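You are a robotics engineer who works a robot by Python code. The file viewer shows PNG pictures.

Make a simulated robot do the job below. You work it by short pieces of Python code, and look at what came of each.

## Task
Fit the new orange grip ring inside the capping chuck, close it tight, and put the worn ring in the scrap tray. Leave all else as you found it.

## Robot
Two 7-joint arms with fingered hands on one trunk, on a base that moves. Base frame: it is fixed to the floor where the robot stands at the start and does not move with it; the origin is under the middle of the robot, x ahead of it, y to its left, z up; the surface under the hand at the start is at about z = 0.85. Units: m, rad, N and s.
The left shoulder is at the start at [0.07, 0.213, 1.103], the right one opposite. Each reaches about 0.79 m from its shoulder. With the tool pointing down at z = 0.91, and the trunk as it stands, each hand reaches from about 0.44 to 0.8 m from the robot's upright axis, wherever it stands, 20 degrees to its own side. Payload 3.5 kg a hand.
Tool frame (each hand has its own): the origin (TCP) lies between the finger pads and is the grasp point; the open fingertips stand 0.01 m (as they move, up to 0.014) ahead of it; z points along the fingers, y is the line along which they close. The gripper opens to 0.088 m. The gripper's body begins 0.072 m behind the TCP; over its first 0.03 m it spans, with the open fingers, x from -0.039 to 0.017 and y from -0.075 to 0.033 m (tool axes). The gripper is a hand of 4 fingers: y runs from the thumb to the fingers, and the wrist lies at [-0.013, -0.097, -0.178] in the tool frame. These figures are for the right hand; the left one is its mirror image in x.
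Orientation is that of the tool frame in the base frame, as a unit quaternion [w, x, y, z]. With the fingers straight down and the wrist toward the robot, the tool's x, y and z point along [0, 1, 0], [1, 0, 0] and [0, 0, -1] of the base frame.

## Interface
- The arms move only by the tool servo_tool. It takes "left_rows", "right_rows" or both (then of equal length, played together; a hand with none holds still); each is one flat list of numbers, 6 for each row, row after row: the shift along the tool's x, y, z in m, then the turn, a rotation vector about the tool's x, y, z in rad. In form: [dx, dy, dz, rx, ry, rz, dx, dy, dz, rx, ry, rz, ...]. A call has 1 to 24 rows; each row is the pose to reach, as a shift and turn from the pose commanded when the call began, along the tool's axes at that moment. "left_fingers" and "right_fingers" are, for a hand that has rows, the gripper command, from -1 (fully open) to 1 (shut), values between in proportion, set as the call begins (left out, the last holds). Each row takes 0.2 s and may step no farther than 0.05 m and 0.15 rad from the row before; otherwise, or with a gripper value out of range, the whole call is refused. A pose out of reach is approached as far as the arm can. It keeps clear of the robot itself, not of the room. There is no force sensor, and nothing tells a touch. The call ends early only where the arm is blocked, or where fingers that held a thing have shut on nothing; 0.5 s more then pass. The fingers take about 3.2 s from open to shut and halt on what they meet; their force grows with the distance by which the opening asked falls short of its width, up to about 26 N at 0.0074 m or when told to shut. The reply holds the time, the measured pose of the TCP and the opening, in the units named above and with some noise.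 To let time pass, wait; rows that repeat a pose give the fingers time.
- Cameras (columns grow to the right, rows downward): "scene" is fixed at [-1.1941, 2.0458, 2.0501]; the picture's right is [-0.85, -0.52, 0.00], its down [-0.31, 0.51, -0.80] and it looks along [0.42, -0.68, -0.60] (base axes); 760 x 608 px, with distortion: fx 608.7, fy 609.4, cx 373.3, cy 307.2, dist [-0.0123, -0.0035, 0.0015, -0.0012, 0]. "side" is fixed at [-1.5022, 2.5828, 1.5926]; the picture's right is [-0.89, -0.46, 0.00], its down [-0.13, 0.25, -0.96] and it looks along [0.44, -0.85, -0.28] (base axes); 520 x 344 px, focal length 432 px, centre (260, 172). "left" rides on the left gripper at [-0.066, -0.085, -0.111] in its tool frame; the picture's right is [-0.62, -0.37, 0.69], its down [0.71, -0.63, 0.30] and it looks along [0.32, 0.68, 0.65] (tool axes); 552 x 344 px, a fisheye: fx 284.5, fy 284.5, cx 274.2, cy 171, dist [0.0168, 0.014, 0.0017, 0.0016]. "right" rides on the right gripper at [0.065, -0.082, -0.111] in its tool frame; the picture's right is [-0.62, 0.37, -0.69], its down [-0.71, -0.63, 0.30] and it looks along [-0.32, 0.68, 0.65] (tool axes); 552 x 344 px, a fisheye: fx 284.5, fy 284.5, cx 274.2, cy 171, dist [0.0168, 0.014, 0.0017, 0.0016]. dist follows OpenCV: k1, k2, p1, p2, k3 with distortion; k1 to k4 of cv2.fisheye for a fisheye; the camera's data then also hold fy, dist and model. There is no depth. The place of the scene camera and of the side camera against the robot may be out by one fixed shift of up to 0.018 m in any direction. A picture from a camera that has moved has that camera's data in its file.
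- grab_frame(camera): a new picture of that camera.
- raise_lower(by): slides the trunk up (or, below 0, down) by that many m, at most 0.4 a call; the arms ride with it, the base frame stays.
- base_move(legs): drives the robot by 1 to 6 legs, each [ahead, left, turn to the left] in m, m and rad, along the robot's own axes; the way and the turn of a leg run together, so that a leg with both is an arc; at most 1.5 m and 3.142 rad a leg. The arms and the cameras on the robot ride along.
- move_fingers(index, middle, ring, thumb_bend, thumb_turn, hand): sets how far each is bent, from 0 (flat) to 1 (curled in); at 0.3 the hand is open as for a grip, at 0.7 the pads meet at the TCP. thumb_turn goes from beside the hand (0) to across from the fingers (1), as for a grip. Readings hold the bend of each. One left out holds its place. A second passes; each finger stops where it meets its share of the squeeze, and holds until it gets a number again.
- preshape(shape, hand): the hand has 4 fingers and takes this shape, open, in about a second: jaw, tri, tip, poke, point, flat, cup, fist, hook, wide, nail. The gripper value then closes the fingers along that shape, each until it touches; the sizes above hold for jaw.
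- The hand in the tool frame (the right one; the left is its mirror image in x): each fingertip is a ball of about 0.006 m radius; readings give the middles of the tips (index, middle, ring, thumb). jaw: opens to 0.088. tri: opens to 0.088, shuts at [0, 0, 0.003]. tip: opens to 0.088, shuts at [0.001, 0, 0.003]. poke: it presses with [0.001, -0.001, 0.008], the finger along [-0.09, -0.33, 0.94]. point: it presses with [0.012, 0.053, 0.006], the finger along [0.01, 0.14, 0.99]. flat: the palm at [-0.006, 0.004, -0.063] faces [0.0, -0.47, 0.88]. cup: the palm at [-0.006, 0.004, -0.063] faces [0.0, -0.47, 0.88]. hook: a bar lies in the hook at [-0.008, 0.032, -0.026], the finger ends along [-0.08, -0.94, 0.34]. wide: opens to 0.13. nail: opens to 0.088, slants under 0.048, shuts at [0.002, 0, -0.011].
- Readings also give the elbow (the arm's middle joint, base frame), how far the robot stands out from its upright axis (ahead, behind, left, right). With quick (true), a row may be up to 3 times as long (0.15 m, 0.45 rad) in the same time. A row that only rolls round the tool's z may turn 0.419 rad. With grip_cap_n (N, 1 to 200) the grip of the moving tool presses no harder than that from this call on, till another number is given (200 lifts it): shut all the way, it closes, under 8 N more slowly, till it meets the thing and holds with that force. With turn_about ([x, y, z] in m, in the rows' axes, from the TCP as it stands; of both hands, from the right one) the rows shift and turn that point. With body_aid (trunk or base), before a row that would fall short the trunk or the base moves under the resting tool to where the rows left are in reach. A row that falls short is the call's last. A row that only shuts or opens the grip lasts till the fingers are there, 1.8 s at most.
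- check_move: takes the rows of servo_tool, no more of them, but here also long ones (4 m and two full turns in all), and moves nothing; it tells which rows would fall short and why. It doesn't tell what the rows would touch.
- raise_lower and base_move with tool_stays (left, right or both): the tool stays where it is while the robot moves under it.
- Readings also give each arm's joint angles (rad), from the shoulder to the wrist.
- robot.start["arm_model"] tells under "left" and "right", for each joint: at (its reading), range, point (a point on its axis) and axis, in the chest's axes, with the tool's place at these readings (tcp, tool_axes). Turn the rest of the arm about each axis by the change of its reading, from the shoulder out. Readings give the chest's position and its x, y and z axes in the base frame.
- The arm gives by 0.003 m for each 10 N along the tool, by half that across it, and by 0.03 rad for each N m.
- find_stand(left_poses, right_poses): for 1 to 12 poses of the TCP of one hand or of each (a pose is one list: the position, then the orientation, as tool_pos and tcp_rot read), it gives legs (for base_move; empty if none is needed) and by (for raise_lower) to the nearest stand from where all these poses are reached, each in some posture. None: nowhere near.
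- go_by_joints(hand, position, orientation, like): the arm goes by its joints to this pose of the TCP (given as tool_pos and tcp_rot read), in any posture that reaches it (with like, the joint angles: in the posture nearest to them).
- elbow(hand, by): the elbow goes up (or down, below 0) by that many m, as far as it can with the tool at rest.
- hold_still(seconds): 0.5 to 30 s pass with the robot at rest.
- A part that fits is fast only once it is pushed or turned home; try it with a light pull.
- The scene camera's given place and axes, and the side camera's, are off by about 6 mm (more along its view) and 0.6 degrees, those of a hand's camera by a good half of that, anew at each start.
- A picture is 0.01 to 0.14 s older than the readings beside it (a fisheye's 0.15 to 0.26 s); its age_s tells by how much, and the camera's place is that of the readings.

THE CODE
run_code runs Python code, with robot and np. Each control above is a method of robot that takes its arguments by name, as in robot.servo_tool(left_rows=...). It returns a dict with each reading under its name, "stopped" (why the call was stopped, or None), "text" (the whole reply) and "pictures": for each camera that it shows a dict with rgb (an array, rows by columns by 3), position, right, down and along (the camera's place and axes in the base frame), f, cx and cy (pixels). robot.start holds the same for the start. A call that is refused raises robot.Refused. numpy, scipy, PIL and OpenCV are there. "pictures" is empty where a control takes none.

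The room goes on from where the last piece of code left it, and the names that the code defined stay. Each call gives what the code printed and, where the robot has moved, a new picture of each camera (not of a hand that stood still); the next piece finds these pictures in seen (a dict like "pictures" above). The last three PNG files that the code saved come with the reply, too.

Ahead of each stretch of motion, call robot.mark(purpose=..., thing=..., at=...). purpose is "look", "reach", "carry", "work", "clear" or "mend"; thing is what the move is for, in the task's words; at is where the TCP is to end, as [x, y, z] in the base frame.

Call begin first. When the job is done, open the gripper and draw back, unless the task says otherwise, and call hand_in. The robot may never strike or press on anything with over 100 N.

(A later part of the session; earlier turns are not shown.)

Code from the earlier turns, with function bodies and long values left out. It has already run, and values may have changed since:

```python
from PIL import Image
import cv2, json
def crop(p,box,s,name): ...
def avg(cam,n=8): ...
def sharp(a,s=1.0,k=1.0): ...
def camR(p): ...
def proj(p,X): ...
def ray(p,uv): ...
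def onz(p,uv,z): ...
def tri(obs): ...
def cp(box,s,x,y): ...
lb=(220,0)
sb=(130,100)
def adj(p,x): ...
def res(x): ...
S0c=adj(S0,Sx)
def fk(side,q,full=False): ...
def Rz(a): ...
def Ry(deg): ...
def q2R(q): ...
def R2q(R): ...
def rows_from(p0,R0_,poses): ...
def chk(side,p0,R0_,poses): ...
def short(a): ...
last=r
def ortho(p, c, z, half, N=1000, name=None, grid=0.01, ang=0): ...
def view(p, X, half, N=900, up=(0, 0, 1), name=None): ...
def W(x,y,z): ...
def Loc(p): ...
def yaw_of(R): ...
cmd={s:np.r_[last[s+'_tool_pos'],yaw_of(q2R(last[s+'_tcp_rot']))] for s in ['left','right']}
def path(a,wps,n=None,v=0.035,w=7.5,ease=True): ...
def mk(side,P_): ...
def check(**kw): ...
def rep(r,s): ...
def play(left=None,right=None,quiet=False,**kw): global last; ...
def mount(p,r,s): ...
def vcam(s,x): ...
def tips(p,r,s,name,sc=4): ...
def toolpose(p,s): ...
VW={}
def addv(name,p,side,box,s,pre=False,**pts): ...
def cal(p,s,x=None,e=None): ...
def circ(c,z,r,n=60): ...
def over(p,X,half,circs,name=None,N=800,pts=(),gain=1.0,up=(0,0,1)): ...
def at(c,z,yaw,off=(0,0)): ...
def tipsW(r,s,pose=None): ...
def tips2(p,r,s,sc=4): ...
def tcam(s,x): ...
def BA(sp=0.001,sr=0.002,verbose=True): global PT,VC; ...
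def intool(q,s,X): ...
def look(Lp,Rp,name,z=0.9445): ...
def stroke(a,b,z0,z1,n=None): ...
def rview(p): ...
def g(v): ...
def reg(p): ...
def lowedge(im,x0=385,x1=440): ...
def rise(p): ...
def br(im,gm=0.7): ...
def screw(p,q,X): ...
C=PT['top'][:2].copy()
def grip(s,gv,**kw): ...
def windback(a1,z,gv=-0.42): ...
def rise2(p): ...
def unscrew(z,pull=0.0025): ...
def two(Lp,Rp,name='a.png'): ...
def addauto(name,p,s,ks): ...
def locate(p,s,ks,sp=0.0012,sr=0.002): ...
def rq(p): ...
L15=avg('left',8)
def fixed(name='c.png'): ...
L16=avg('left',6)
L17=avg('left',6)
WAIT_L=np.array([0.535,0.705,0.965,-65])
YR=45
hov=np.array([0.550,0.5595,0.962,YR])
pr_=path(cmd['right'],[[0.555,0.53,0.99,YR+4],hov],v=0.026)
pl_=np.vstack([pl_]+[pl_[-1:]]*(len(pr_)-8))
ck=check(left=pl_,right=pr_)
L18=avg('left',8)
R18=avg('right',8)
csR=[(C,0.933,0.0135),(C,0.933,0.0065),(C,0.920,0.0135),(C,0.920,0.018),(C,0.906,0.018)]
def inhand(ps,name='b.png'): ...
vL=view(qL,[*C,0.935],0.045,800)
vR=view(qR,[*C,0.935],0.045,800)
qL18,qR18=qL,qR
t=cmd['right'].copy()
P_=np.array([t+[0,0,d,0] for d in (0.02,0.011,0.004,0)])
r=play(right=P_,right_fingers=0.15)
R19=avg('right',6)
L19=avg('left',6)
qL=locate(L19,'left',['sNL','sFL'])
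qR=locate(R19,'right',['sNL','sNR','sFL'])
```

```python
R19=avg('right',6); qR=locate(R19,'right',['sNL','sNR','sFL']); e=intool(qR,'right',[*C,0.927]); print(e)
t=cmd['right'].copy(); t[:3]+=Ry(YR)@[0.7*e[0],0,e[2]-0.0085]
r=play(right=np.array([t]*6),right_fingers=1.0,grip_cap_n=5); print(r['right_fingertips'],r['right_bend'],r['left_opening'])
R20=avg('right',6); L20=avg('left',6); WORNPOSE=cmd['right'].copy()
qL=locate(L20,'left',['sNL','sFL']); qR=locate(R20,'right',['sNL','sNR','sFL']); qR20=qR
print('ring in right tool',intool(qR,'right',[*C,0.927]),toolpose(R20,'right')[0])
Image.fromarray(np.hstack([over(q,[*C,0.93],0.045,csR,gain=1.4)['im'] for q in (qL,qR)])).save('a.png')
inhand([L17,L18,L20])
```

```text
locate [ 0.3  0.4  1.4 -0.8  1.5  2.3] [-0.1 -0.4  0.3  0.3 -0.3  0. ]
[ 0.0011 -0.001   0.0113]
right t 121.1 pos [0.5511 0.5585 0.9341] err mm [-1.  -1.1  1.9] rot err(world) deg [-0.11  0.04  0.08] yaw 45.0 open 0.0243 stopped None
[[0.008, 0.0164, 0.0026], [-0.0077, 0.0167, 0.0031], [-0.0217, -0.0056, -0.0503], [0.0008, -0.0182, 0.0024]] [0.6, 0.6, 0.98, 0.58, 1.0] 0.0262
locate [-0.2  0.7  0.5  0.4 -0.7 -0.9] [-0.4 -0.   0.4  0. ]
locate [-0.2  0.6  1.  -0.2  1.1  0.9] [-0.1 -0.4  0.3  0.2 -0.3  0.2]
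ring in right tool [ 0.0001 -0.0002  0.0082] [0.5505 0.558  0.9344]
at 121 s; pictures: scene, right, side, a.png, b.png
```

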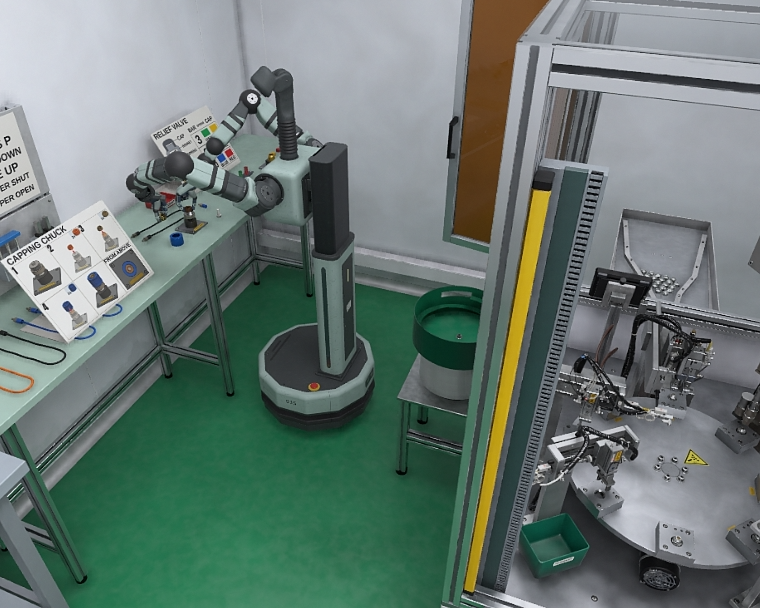

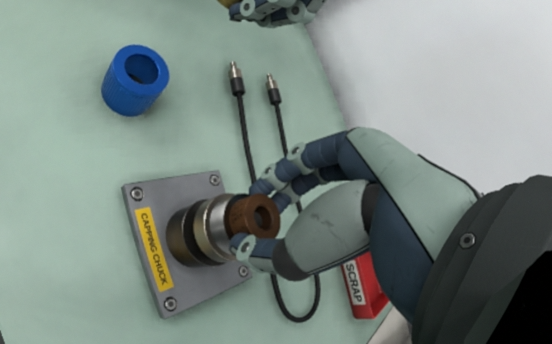

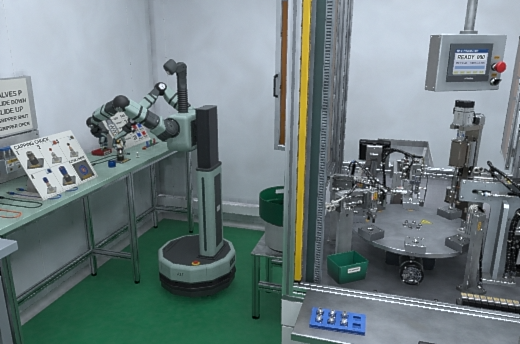

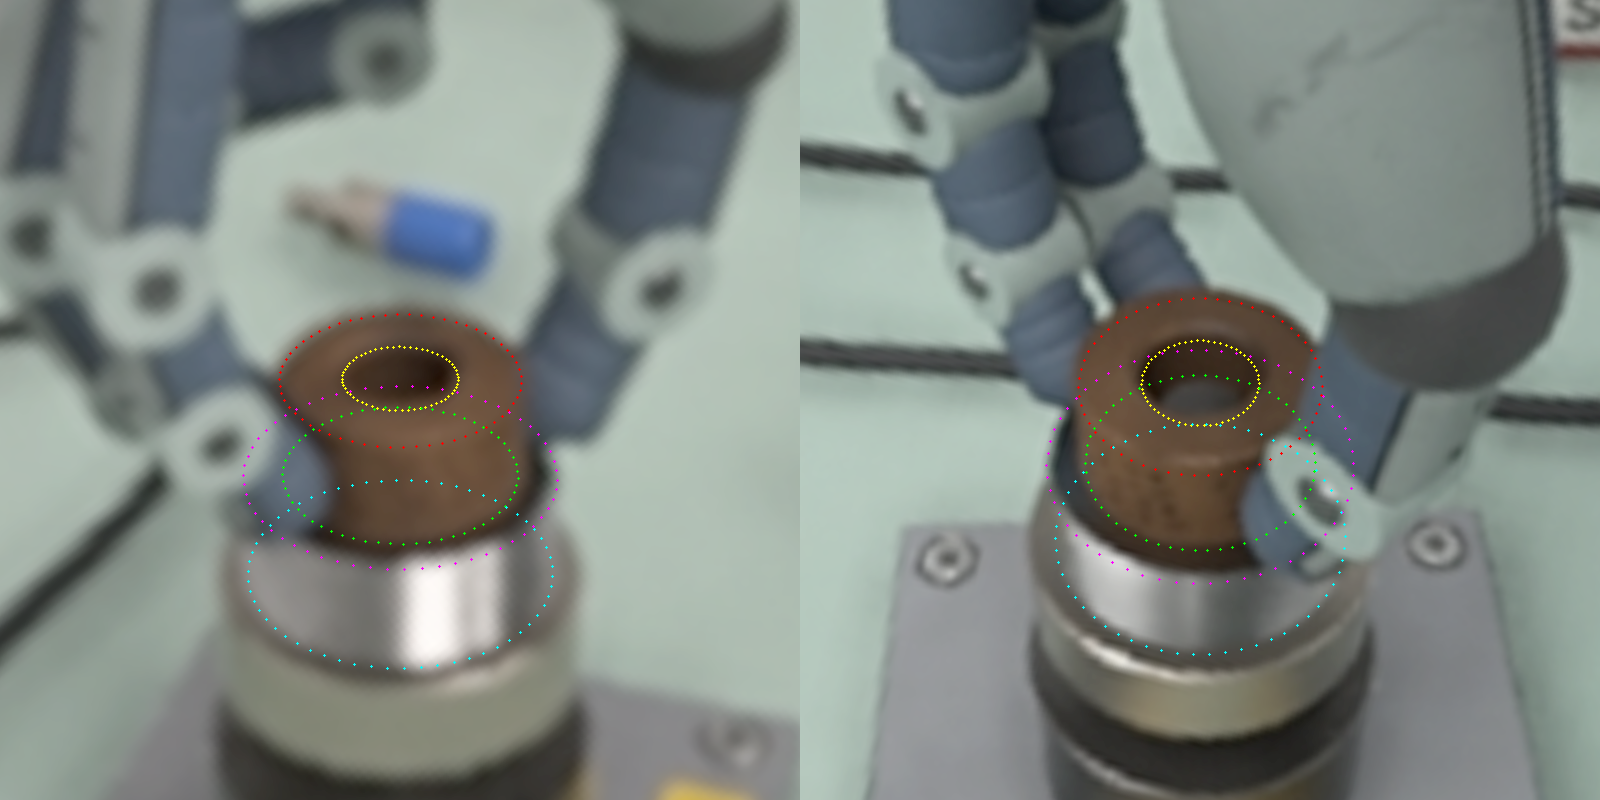

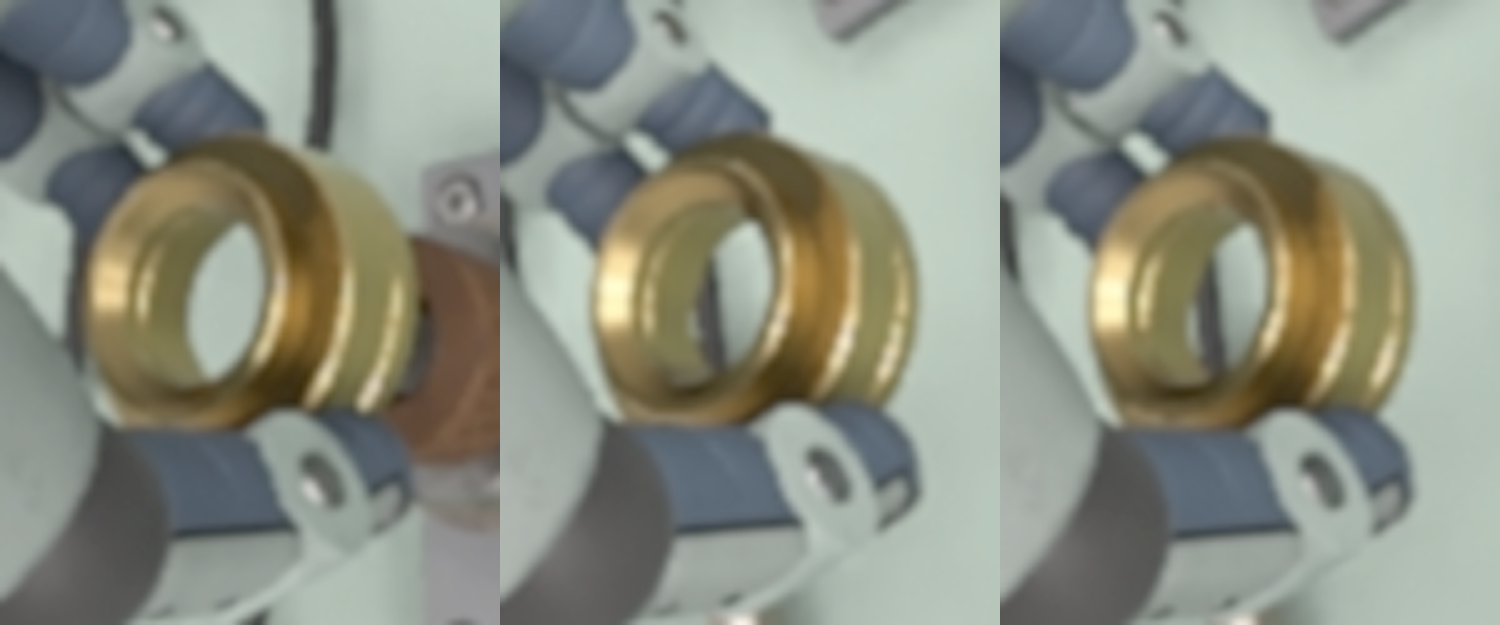

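```python
TC=[]
for n,l,rr in [('FL',(145,545),(100,220)),('FR',(397,188),(252,402)),('NR',(565,280),(152,541))]:
    X,e=tri([(VC['L0'],cp((230,40),10,*l)),(VC['R1'],cp((170,110),4,*rr))]); print(n,X,e); TC.append(X)
TRAY=(TC[0]+TC[2])/2; print(TRAY,np.linalg.norm(TC[0]-TC[1]),np.linalg.norm(TC[1]-TC[2]),Loc(TRAY))
# card edge next to the tray
print('card low corner',tri([(VC['L0'],cp(lb,4.5,425,265)),(cal(L15,'left'),(251,88))]))
print('card top corner',tri([(VC['L2'],(80,138)),(cal(L15,'left'),(55,63)),(S0c,cp(sb,5,101,172))]))
t=cmd['right'].copy()
for yw in (10,25,45):
    up=np.array([t+[0,0,d,0] for d in (0.003,0.009,0.017,0.027)])
    P_=np.vstack([up,path(up[-1],[[0.60,0.545,0.972,YR-3],[TRAY[0]-0.012,TRAY[1]+0.005,0.925,yw],[TRAY[0]-0.005,TRAY[1]+0.003,0.867,yw]],v=0.03)])
    print(yw,len(P_),check(right=P_))
ortho(VC['R1'],TRAY,TRAY[2],0.1,800,'a.png');
```

```text
FL [0.8382 0.5366 0.8726] [0.0012, 0.0012]
FR [0.8514 0.4315 0.8704] [0.0018, 0.0018]
NR [0.7672 0.4212 0.871 ] [0.0006, 0.0006]
[0.8027 0.4789 0.8718] 0.10602416703530676 0.08477487938612917 [ 0.7071 -0.0414  0.8718]
card low corner (array([0.7372, 0.3675, 0.851 ]), [0.0002, 0.0002])
card top corner (array([0.9026, 0.3832, 1.1088]), [0.0029, 0.0043, 0.0068])
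10 16 ['every row is in reach']
25 16 ['every row is in reach']
45 16 ['every row is in reach']
at 121 s; pictures: scene, side, a.png
```

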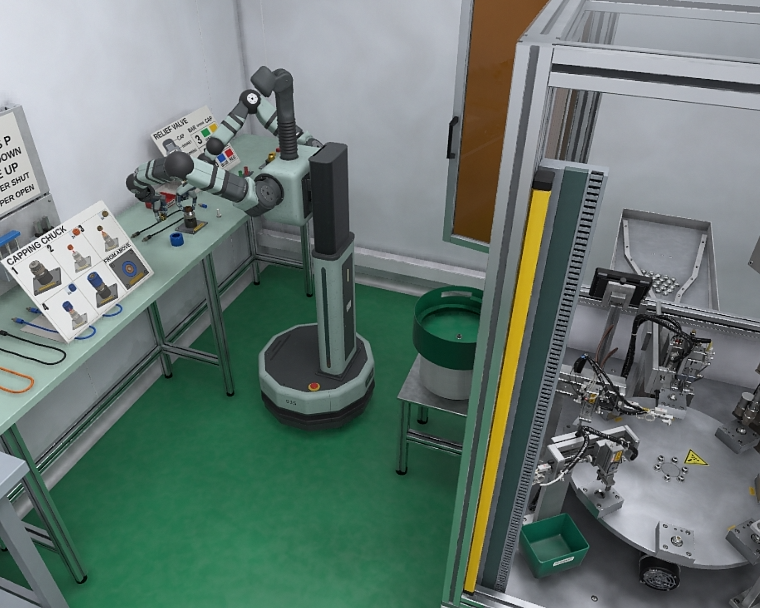

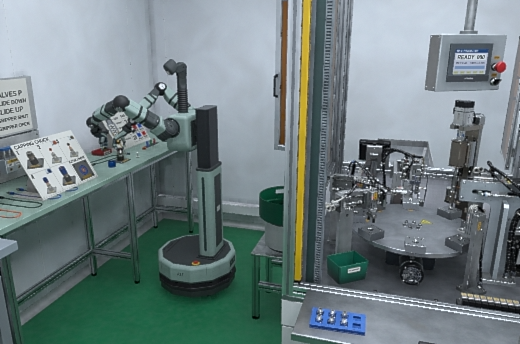

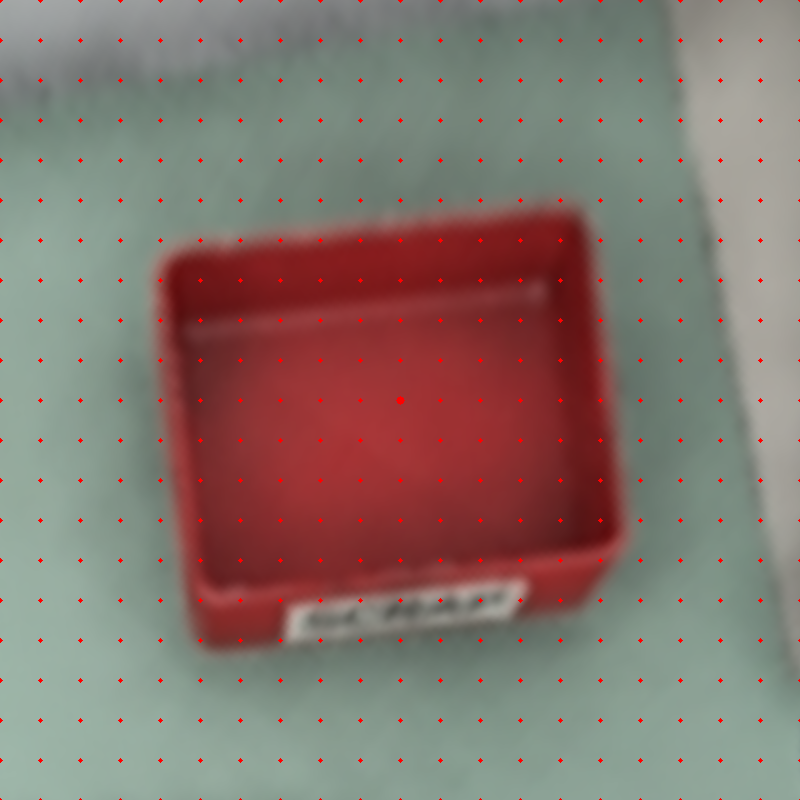

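```python
t=cmd['right'].copy()
up=np.array([t+[0,0,d,0] for d in (0.003,0.008,0.015,0.025)])
TD=np.array([0.800,0.480,0.865,45])
P_=np.vstack([up,path(up[-1],[[0.585,0.548,0.972,45],[0.785,0.484,0.925,45],[0.80,0.48,0.888,45]],v=0.028),[TD+[0,0,d,0] for d in (0.012,0.004,0)]])
ck=check(right=P_); print(len(P_),ck)
robot.mark(purpose='carry',thing='worn ring',at=[0.800,0.480,0.867])
if ck==['every row is in reach']:
    r=play(right=P_); print(r['right_fingertips'],r['left_opening'])
    R21=avg('right',6); L21=avg('left',8)
    crop(R21,(170,120,360,320),5,'a.png')
    qL=locate(L21,'left',['sNL','sFL'])
    Image.fromarray(np.hstack([over(qL,[*C,0.92],0.03,cs_,gain=1.4)['im'] for cs_ in ([],csR)])).save('b.png')
```

```text
19 ['every row is in reach']
right t 126.0 pos [0.7981 0.4814 0.8667] err mm [-1.9  1.4  1.7] rot err(world) deg [-0.11  0.04  0.08] yaw 45.0 open 0.0232 stopped None
[[0.0071, 0.0173, 0.0043], [-0.0077, 0.0167, 0.0031], [-0.021, -0.0041, -0.054], [0.0017, -0.0184, 0.0018]] 0.0262
locate [ 0.   0.2  0.2  0.5 -0.4 -0.7] [-0.2  0.1  0.2 -0.1]
at 126 s; pictures: scene, right, side, a.png, b.png
```

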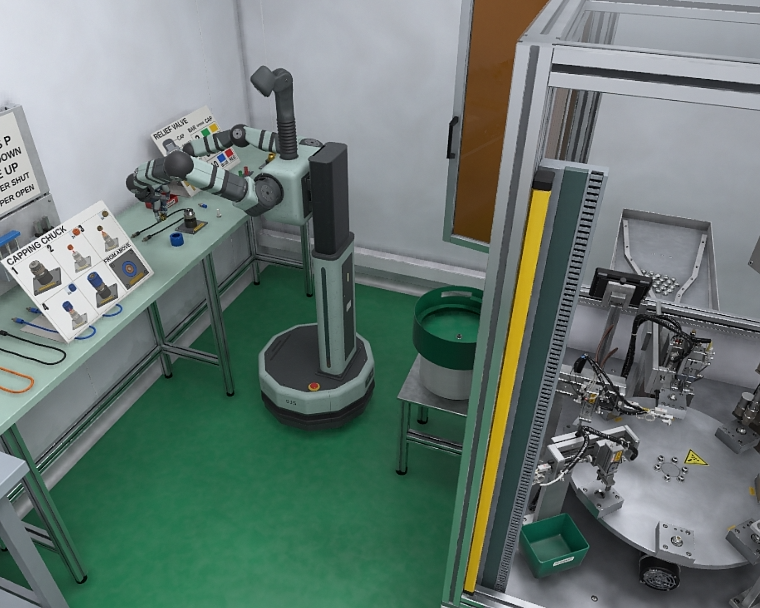

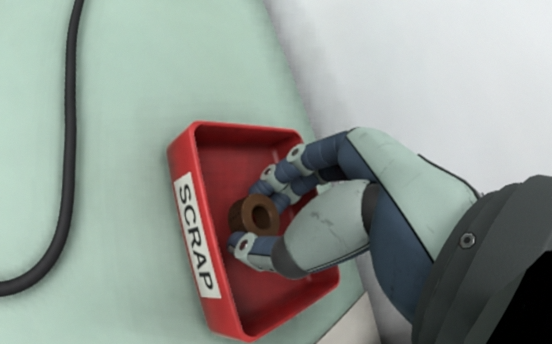

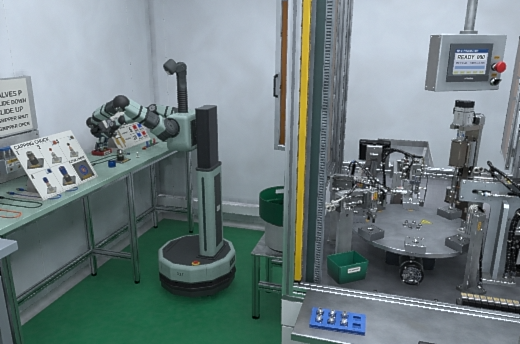

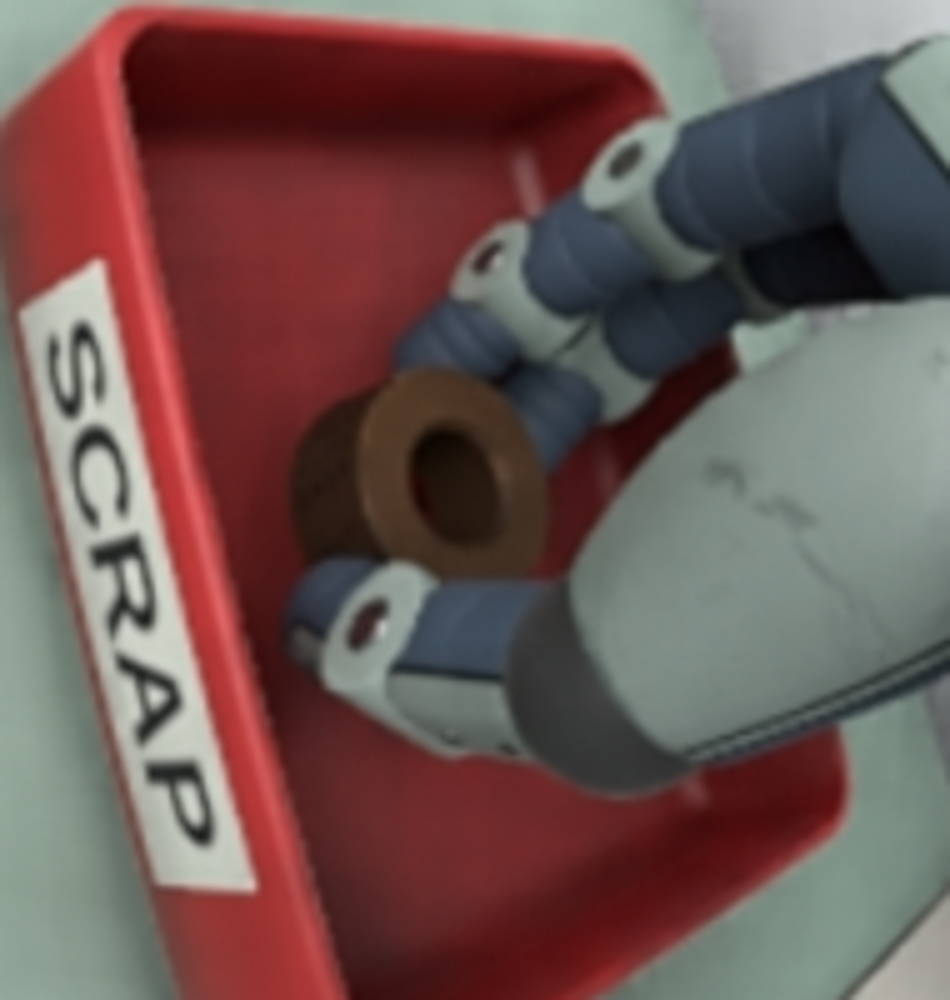

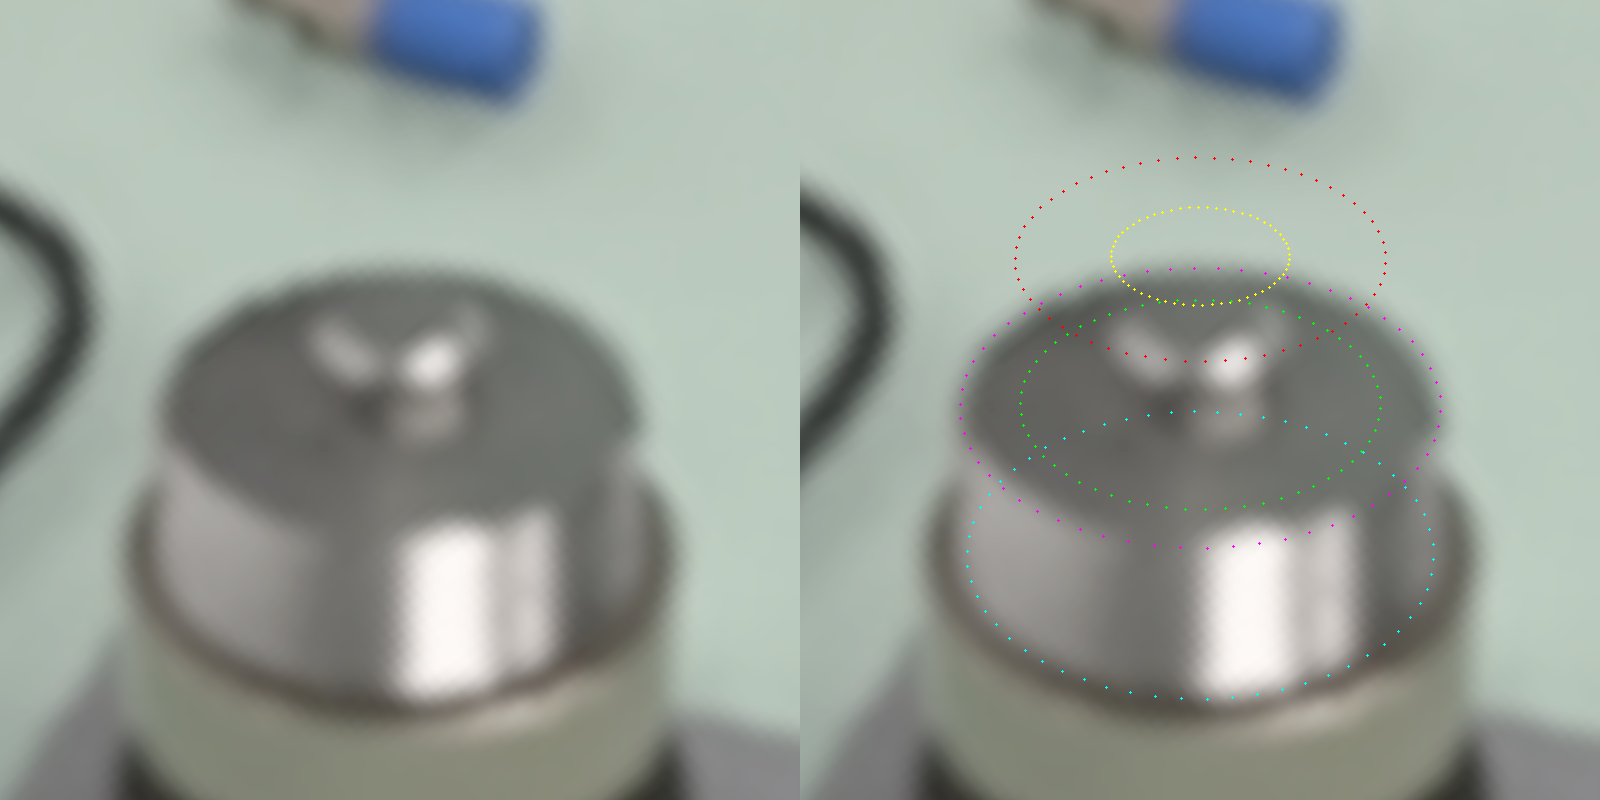

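```python
RG=np.array([0.6415,0.2312])
for uv,z in [((343,264),0.861),((622,292),0.85),((530,395),0.85),((805,520),0.856)]: print(onz(VC['R0'],cp((20,80),10,*uv),z))
print(onz(VC['R2'],VW['R2']['obs']['ring'],0.8615))
robot.mark(purpose='clear',thing='worn ring',at=[0.80,0.48,0.90])
grip('right',0.2)
t=cmd['right'].copy()
P_=path(t,[t+[0,0,0.03,0],[0.775,0.478,0.93,45],[0.675,0.41,0.94,42],[0.643,0.25,0.915,36],[0.6425,0.231,0.888,35]],v=0.026)
ck=check(right=P_); print(len(P_),ck)
robot.mark(purpose='reach',thing='new orange grip ring',at=[0.6415,0.231,0.864])
if ck==['every row is in reach']:
    r=play(right=P_); print(r['right_fingertips'],r['left_opening'])
```

```text
[0.6414 0.2301 0.861 ]
[0.6793 0.2039 0.85  ]
[0.6559 0.1991 0.85  ]
[0.6746 0.1546 0.856 ]
[0.6415 0.231  0.8615]
right t 127.5 pos [0.7974 0.4799 0.8673] err mm [-2.6 -0.1  2.3] rot err(world) deg [-0.11  0.04  0.08] yaw 45.0 open 0.0347 stopped None
   tips [[0.0083, 0.0238, 0.0042], [-0.0076, 0.0226, 0.0027], [-0.0205, -0.0058, -0.0473], [0.0003, -0.0238, 0.0035]] [0.53, 0.54, 0.96, 0.54, 1.0]
17 ['every row is in reach']
right t 131.9 pos [0.6435 0.2322 0.8922] err mm [1.  1.2 4.2] rot err(world) deg [-0.15 -0.05  0.08] yaw 35.0 open 0.0345 stopped None
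[[0.0077, 0.0232, 0.004], [-0.0076, 0.0226, 0.0027], [-0.0205, -0.0066, -0.0459], [0.0003, -0.0238, 0.0035]] 0.0257
at 132 s; pictures: scene, right, side
```

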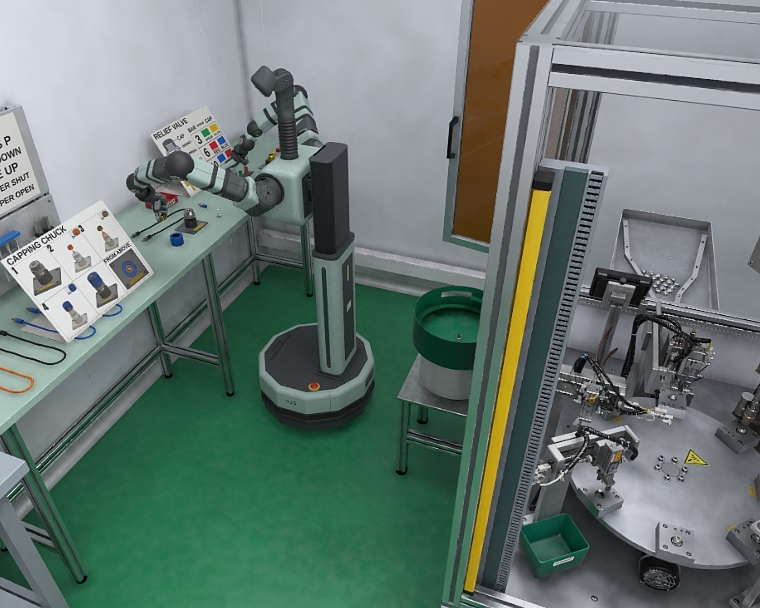

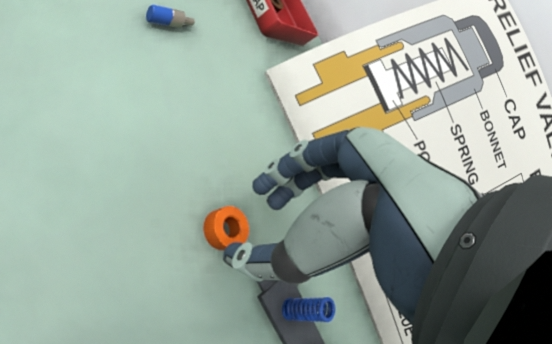

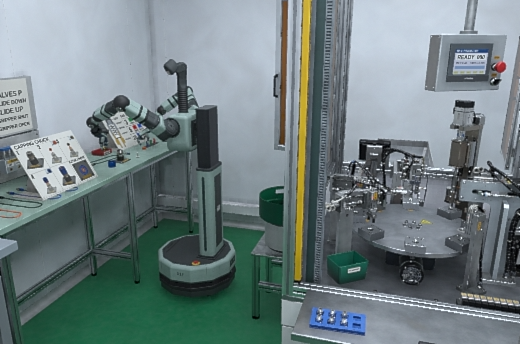

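```python
R22=avg('right',8); L22=avg('left',8); st22=last
q=cal(R22,'right'); print(toolpose(R22,'right')[0])
cs=[(RG,0.8615,0.0135),(RG,0.8615,0.0065),(RG,0.848,0.0135)]
a=over(q,[*RG,0.86],0.03,cs,gain=1.2); qL=locate(L22,'left',['sNL','sFL']); print(proj(qL,[*RG,0.86]))
Image.fromarray(np.hstack([a['im'],over(qR18,[*C,0.9315],0.03,csR,gain=1.4)['im']])).save('a.png'); vR22=a
inhand([L18,L20,L22])
```

```text
[0.6425 0.2312 0.8904]
locate [-0.3  0.2  0.4  0.3 -0.5 -0.2] [-0.2 -0.1  0.2  0.1]
[[255.9672  11.5026]]
at 132 s; pictures: a.png, b.png
```

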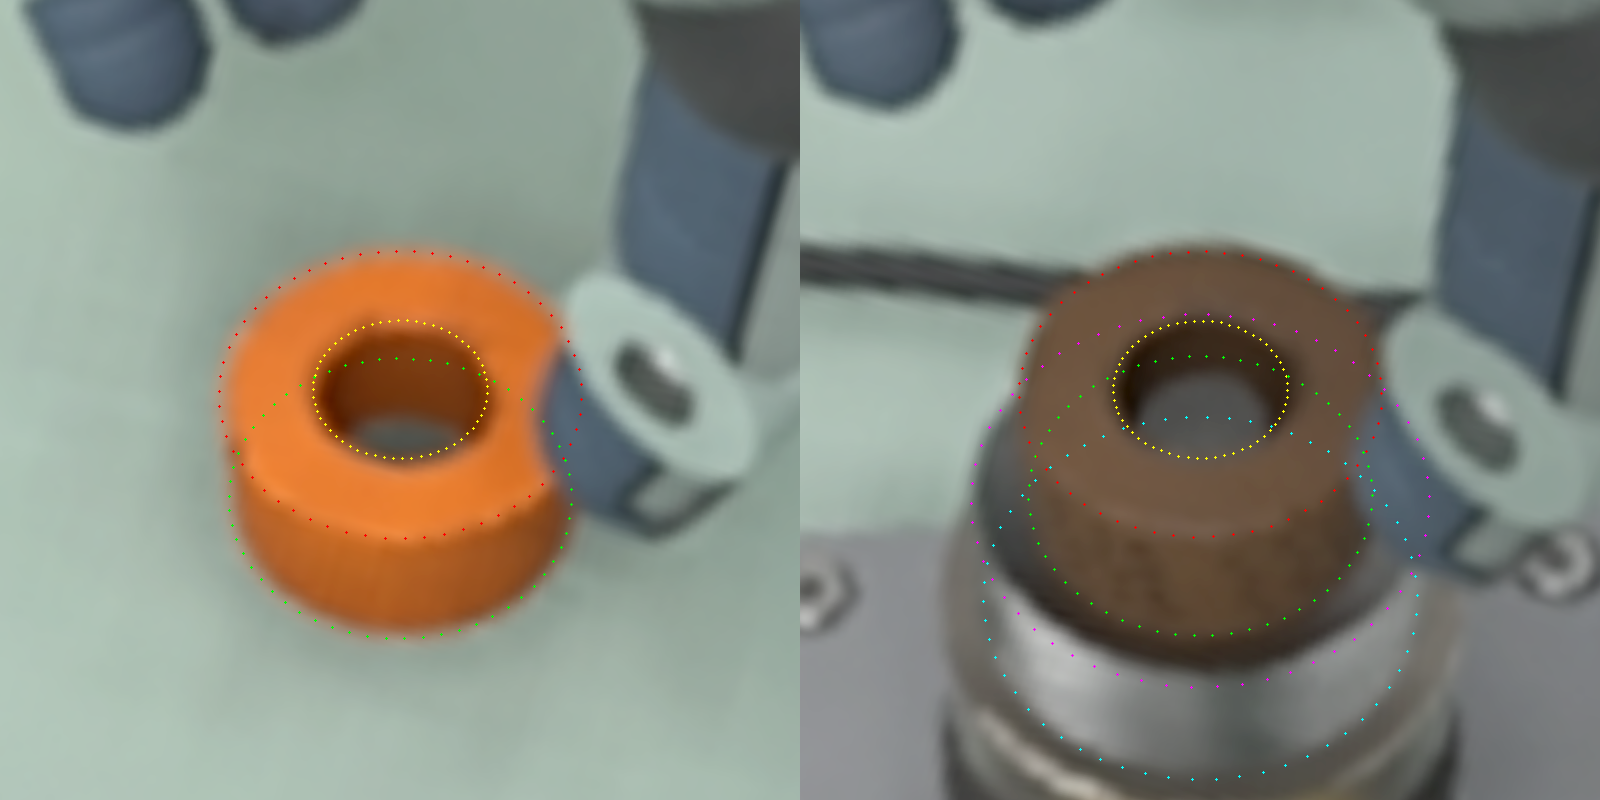

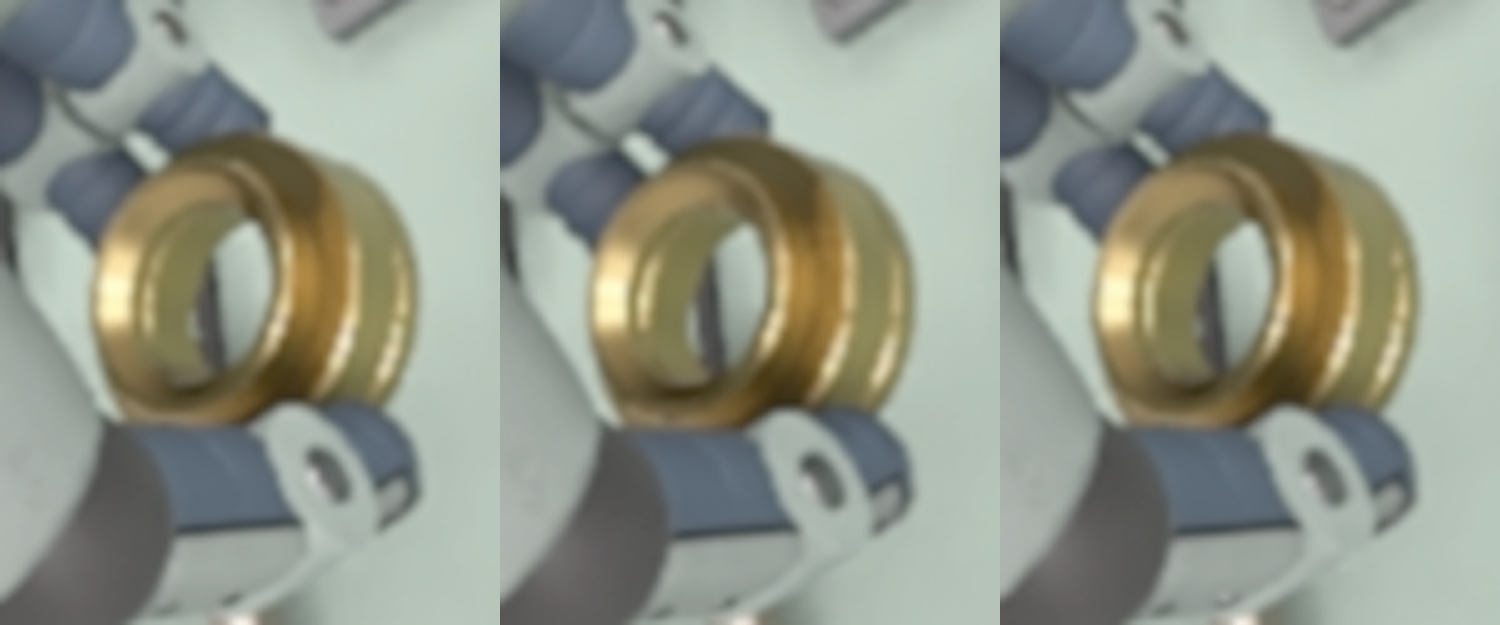

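```python
X=onz(vR22,(405,397),0.8615); e=intool(q,'right',X-[0,0,0.0065]); print(X,e)
t=cmd['right'].copy(); t[:3]+=Ry(35)@[e[0],e[1]+0.0005,e[2]-0.0085]; print(t)
robot.mark(purpose='reach',thing='new orange grip ring',at=[0.6415,0.231,0.864])
r=play(right=np.array([t+[0,0,d,0] for d in (0.021,0.012,0.005,0.001,0)]),right_fingers=0.1); print(r['right_fingertips'])
R23=avg('right',6); L23=avg('left',6)
q=cal(R23,'right'); print(toolpose(R23,'right')[0])
vR23=over(q,[*RG,0.86],0.04,cs,gain=1.2)
Image.fromarray(np.hstack([vR23['im'],over(locate(L23,'left',['sNL','sFL']),[*RG,0.86],0.04,cs,gain=1.2)['im']])).save('a.png')
def inhandR(ps,name='b.png'):
    Image.fromarray(br(np.hstack([cv2.resize(p['rgb'][160:285,205:305],None,fx=5,fy=5,interpolation=cv2.INTER_CUBIC) for p in ps]))).save(name)
inhandR([R19,R20,R23])
```

```text
[0.6406 0.2308 0.8615] [ 0.0009 -0.0016  0.0354]
[ 0.641   0.2311  0.8611 35.    ]
right t 133.3 pos [0.6409 0.2312 0.8644] err mm [-0.1  0.1  3.3] rot err(world) deg [-0.15 -0.05  0.08] yaw 35.0 open 0.0379 stopped None
[[0.0078, 0.0258, 0.0043], [-0.0066, 0.0249, 0.0025], [-0.0205, -0.0066, -0.0459], [0.0003, -0.0261, 0.0026]]
[0.6395 0.2307 0.862 ]
locate [-0.3  0.1  0.4  0.7 -0.6 -0.4] [-0.3  0.   0.3 -0. ]
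at 133 s; pictures: scene, right, side, a.png, b.png
```

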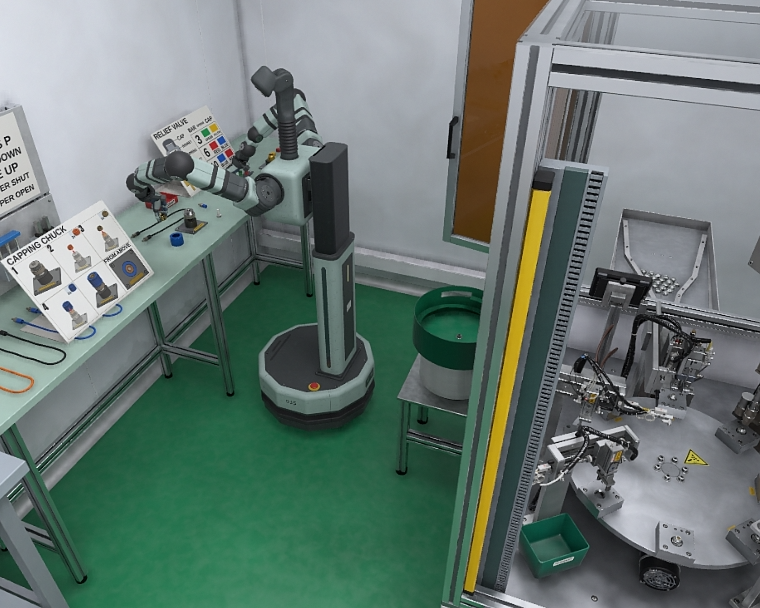

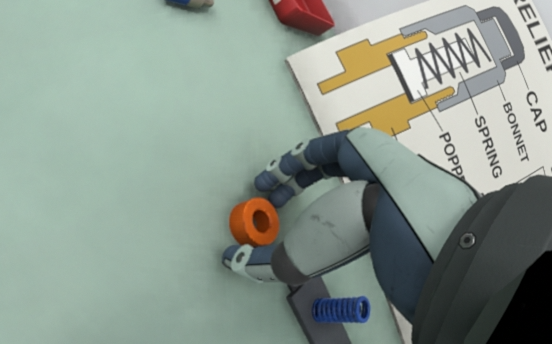

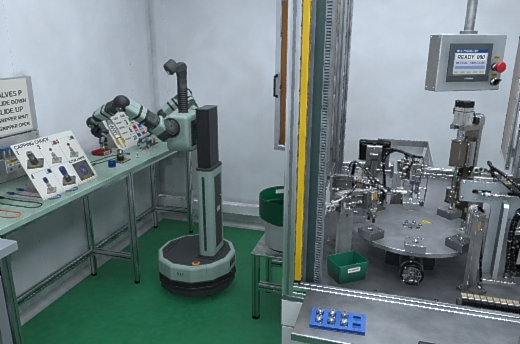

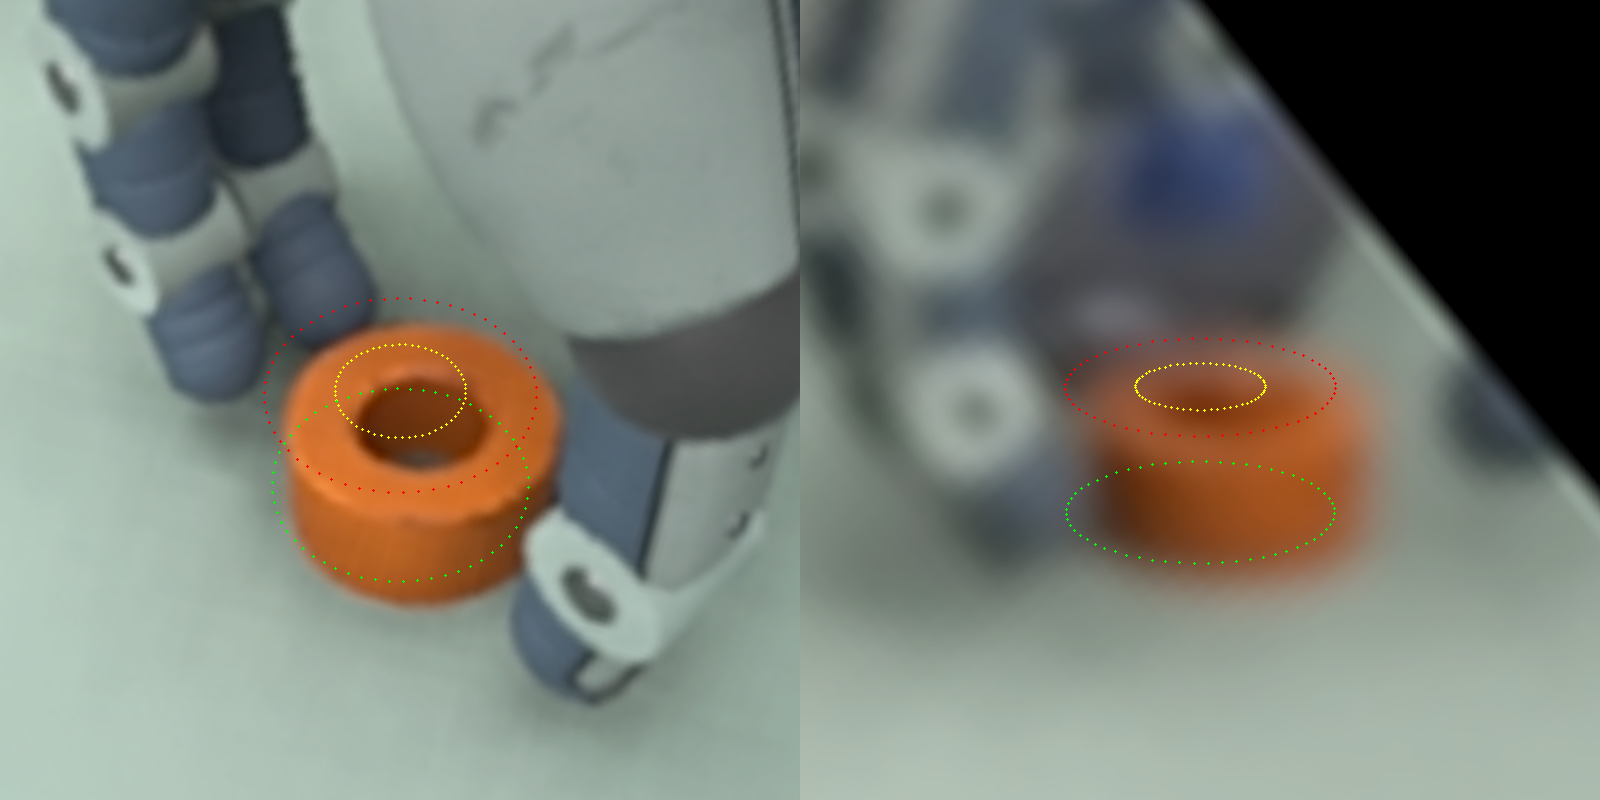

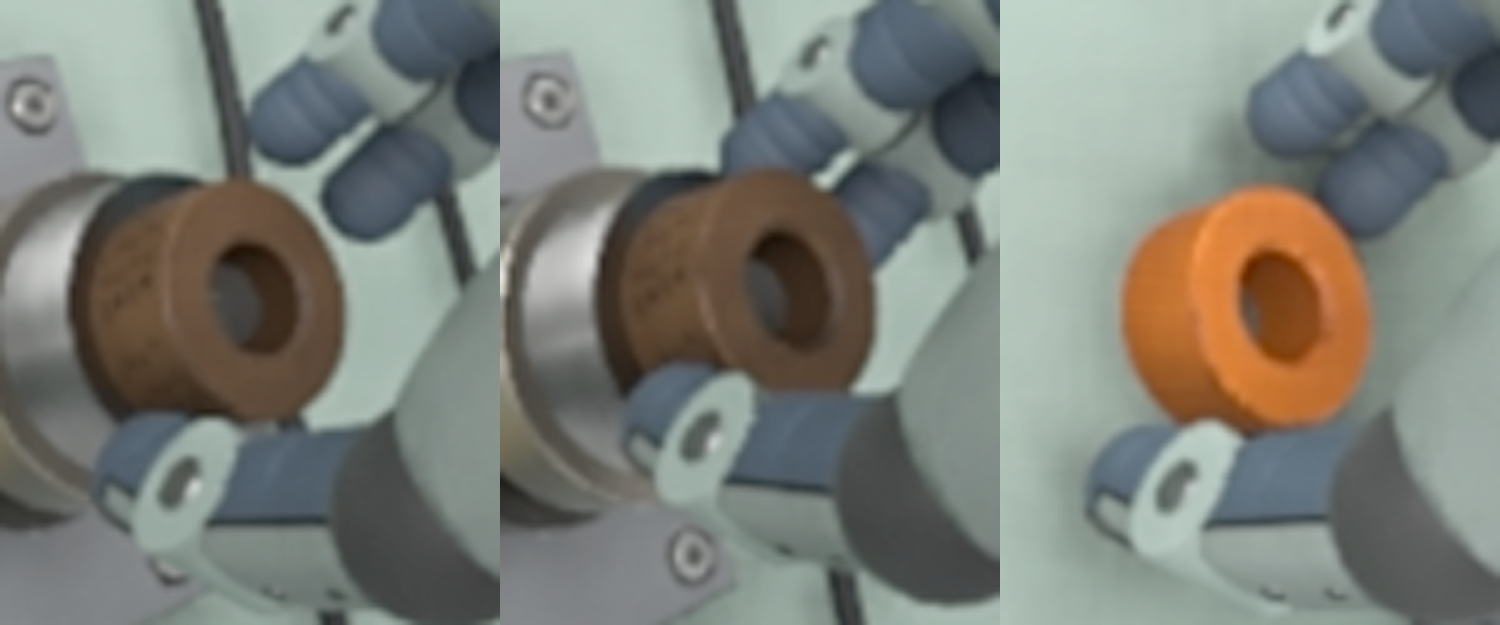

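```python
t=cmd['right'].copy(); t[:3]+=Ry(35)@[-0.0018,0.0,0.0012]
r=play(right=np.array([t]*7),right_fingers=1.0,grip_cap_n=5); print(r['right_fingertips'],r['right_bend'],r['left_opening'])
R24=avg('right',6); L24=avg('left',6); NEWPOSE=cmd['right'].copy()
inhandR([R20,R21,R24])
```

```text
right t 135.1 pos [0.6404 0.2297 0.8626] err mm [-1.7  0.1  2.7] rot err(world) deg [-0.15 -0.05  0.08] yaw 35.0 open 0.021 stopped None
[[0.0076, 0.0154, 0.0033], [-0.0078, 0.017, 0.0031], [-0.0203, -0.0054, -0.0505], [-0.0002, -0.0183, 0.0028]] [0.61, 0.6, 0.99, 0.59, 1.0] 0.0263
at 135 s; pictures: scene, right, side, b.png
```

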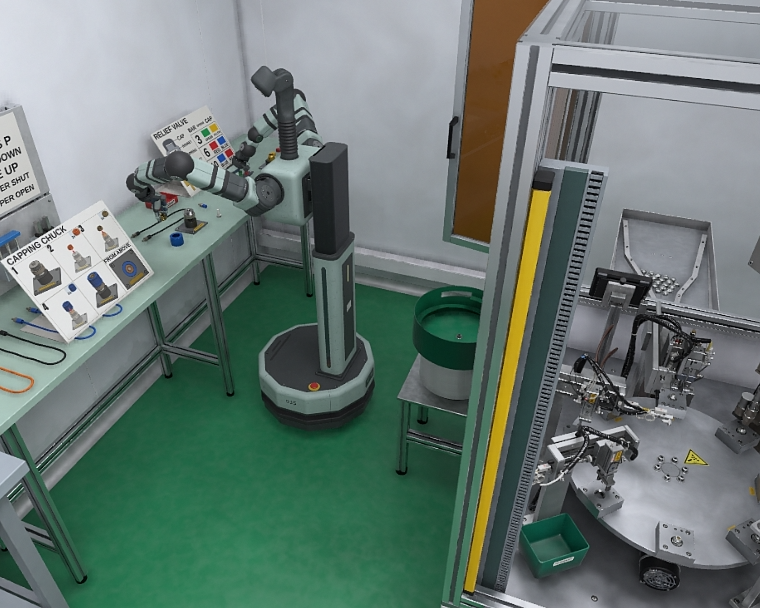

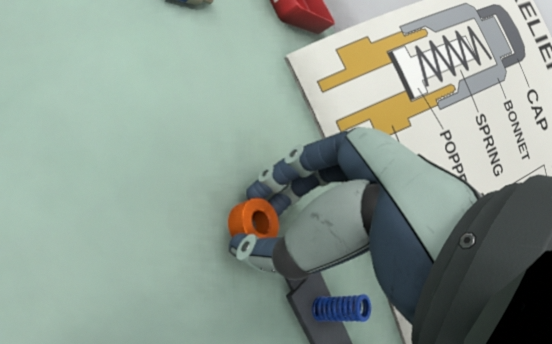

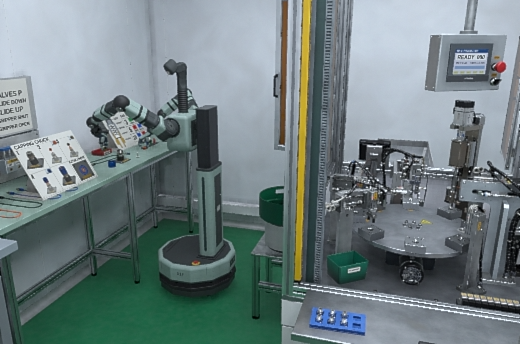

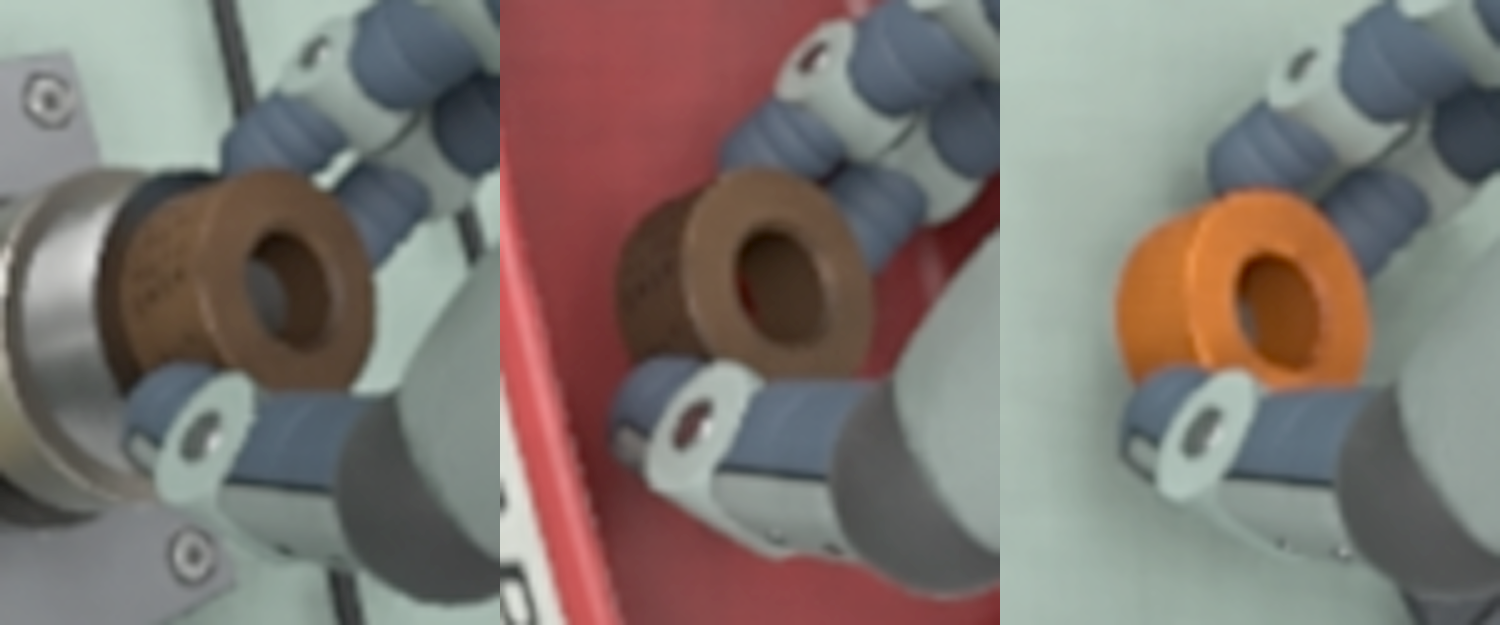

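```python
robot.mark(purpose='carry',thing='new orange grip ring',at=[0.551,0.559,0.935])
t=cmd['right'].copy()
up=np.array([t+[0,0,d,0] for d in (0.003,0.009,0.017)])
r=play(right=up); print(r['right_fingertips'])
R25=avg('right',3)
def orange(p,box=(205,160,305,285)):
    a=p['rgb'][box[1]:box[3],box[0]:box[2]].astype(float); m=(a[...,0]>1.6*a[...,1])&(a[...,0]>2.2*a[...,2])&(a[...,0]>50)
    y,x=np.nonzero(m); return np.array([x.mean()+box[0],y.mean()+box[1],m.sum()])
print(orange(R24),orange(R25))
if np.linalg.norm((orange(R24)-orange(R25))[:2])<3:
    H_=WORNPOSE+[0,0,0.017,0]
    P_=path(cmd['right'],[[0.638,0.245,0.915,35],[0.565,0.50,0.975,44],H_+[0,0,0.014,0],H_],v=0.028)
    ck=check(right=P_); print(len(P_),ck)
    if ck==['every row is in reach']:
        r=play(right=P_); print(r['right_fingertips'],r['left_opening'])
inhandR([R24,R25,avg('right',3)])
```

```text
right t 136.6 pos [0.6402 0.2293 0.8804] err mm [-1.9 -0.3  3.5] rot err(world) deg [-0.15 -0.05  0.08] yaw 35.0 open 0.0206 stopped None
[[0.0076, 0.0154, 0.0033], [-0.0078, 0.017, 0.0031], [-0.0206, -0.0039, -0.0535], [-0.0002, -0.0183, 0.0028]]
[ 253.8487  218.3947 1533.    ] [ 253.6678  218.7111 1523.    ]
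16 ['every row is in reach']
right t 140.2 pos [0.5508 0.5606 0.9516] err mm [-1.3  1.   2.4] rot err(world) deg [-0.09 -0.21 -0.18] yaw 45.0 open 0.0205 stopped None
[[0.0077, 0.0151, 0.0043], [-0.0078, 0.017, 0.0031], [-0.0206, -0.0039, -0.0535], [-0.0002, -0.0183, 0.0028]] 0.0258
at 140 s; pictures: scene, right, side, b.png
```

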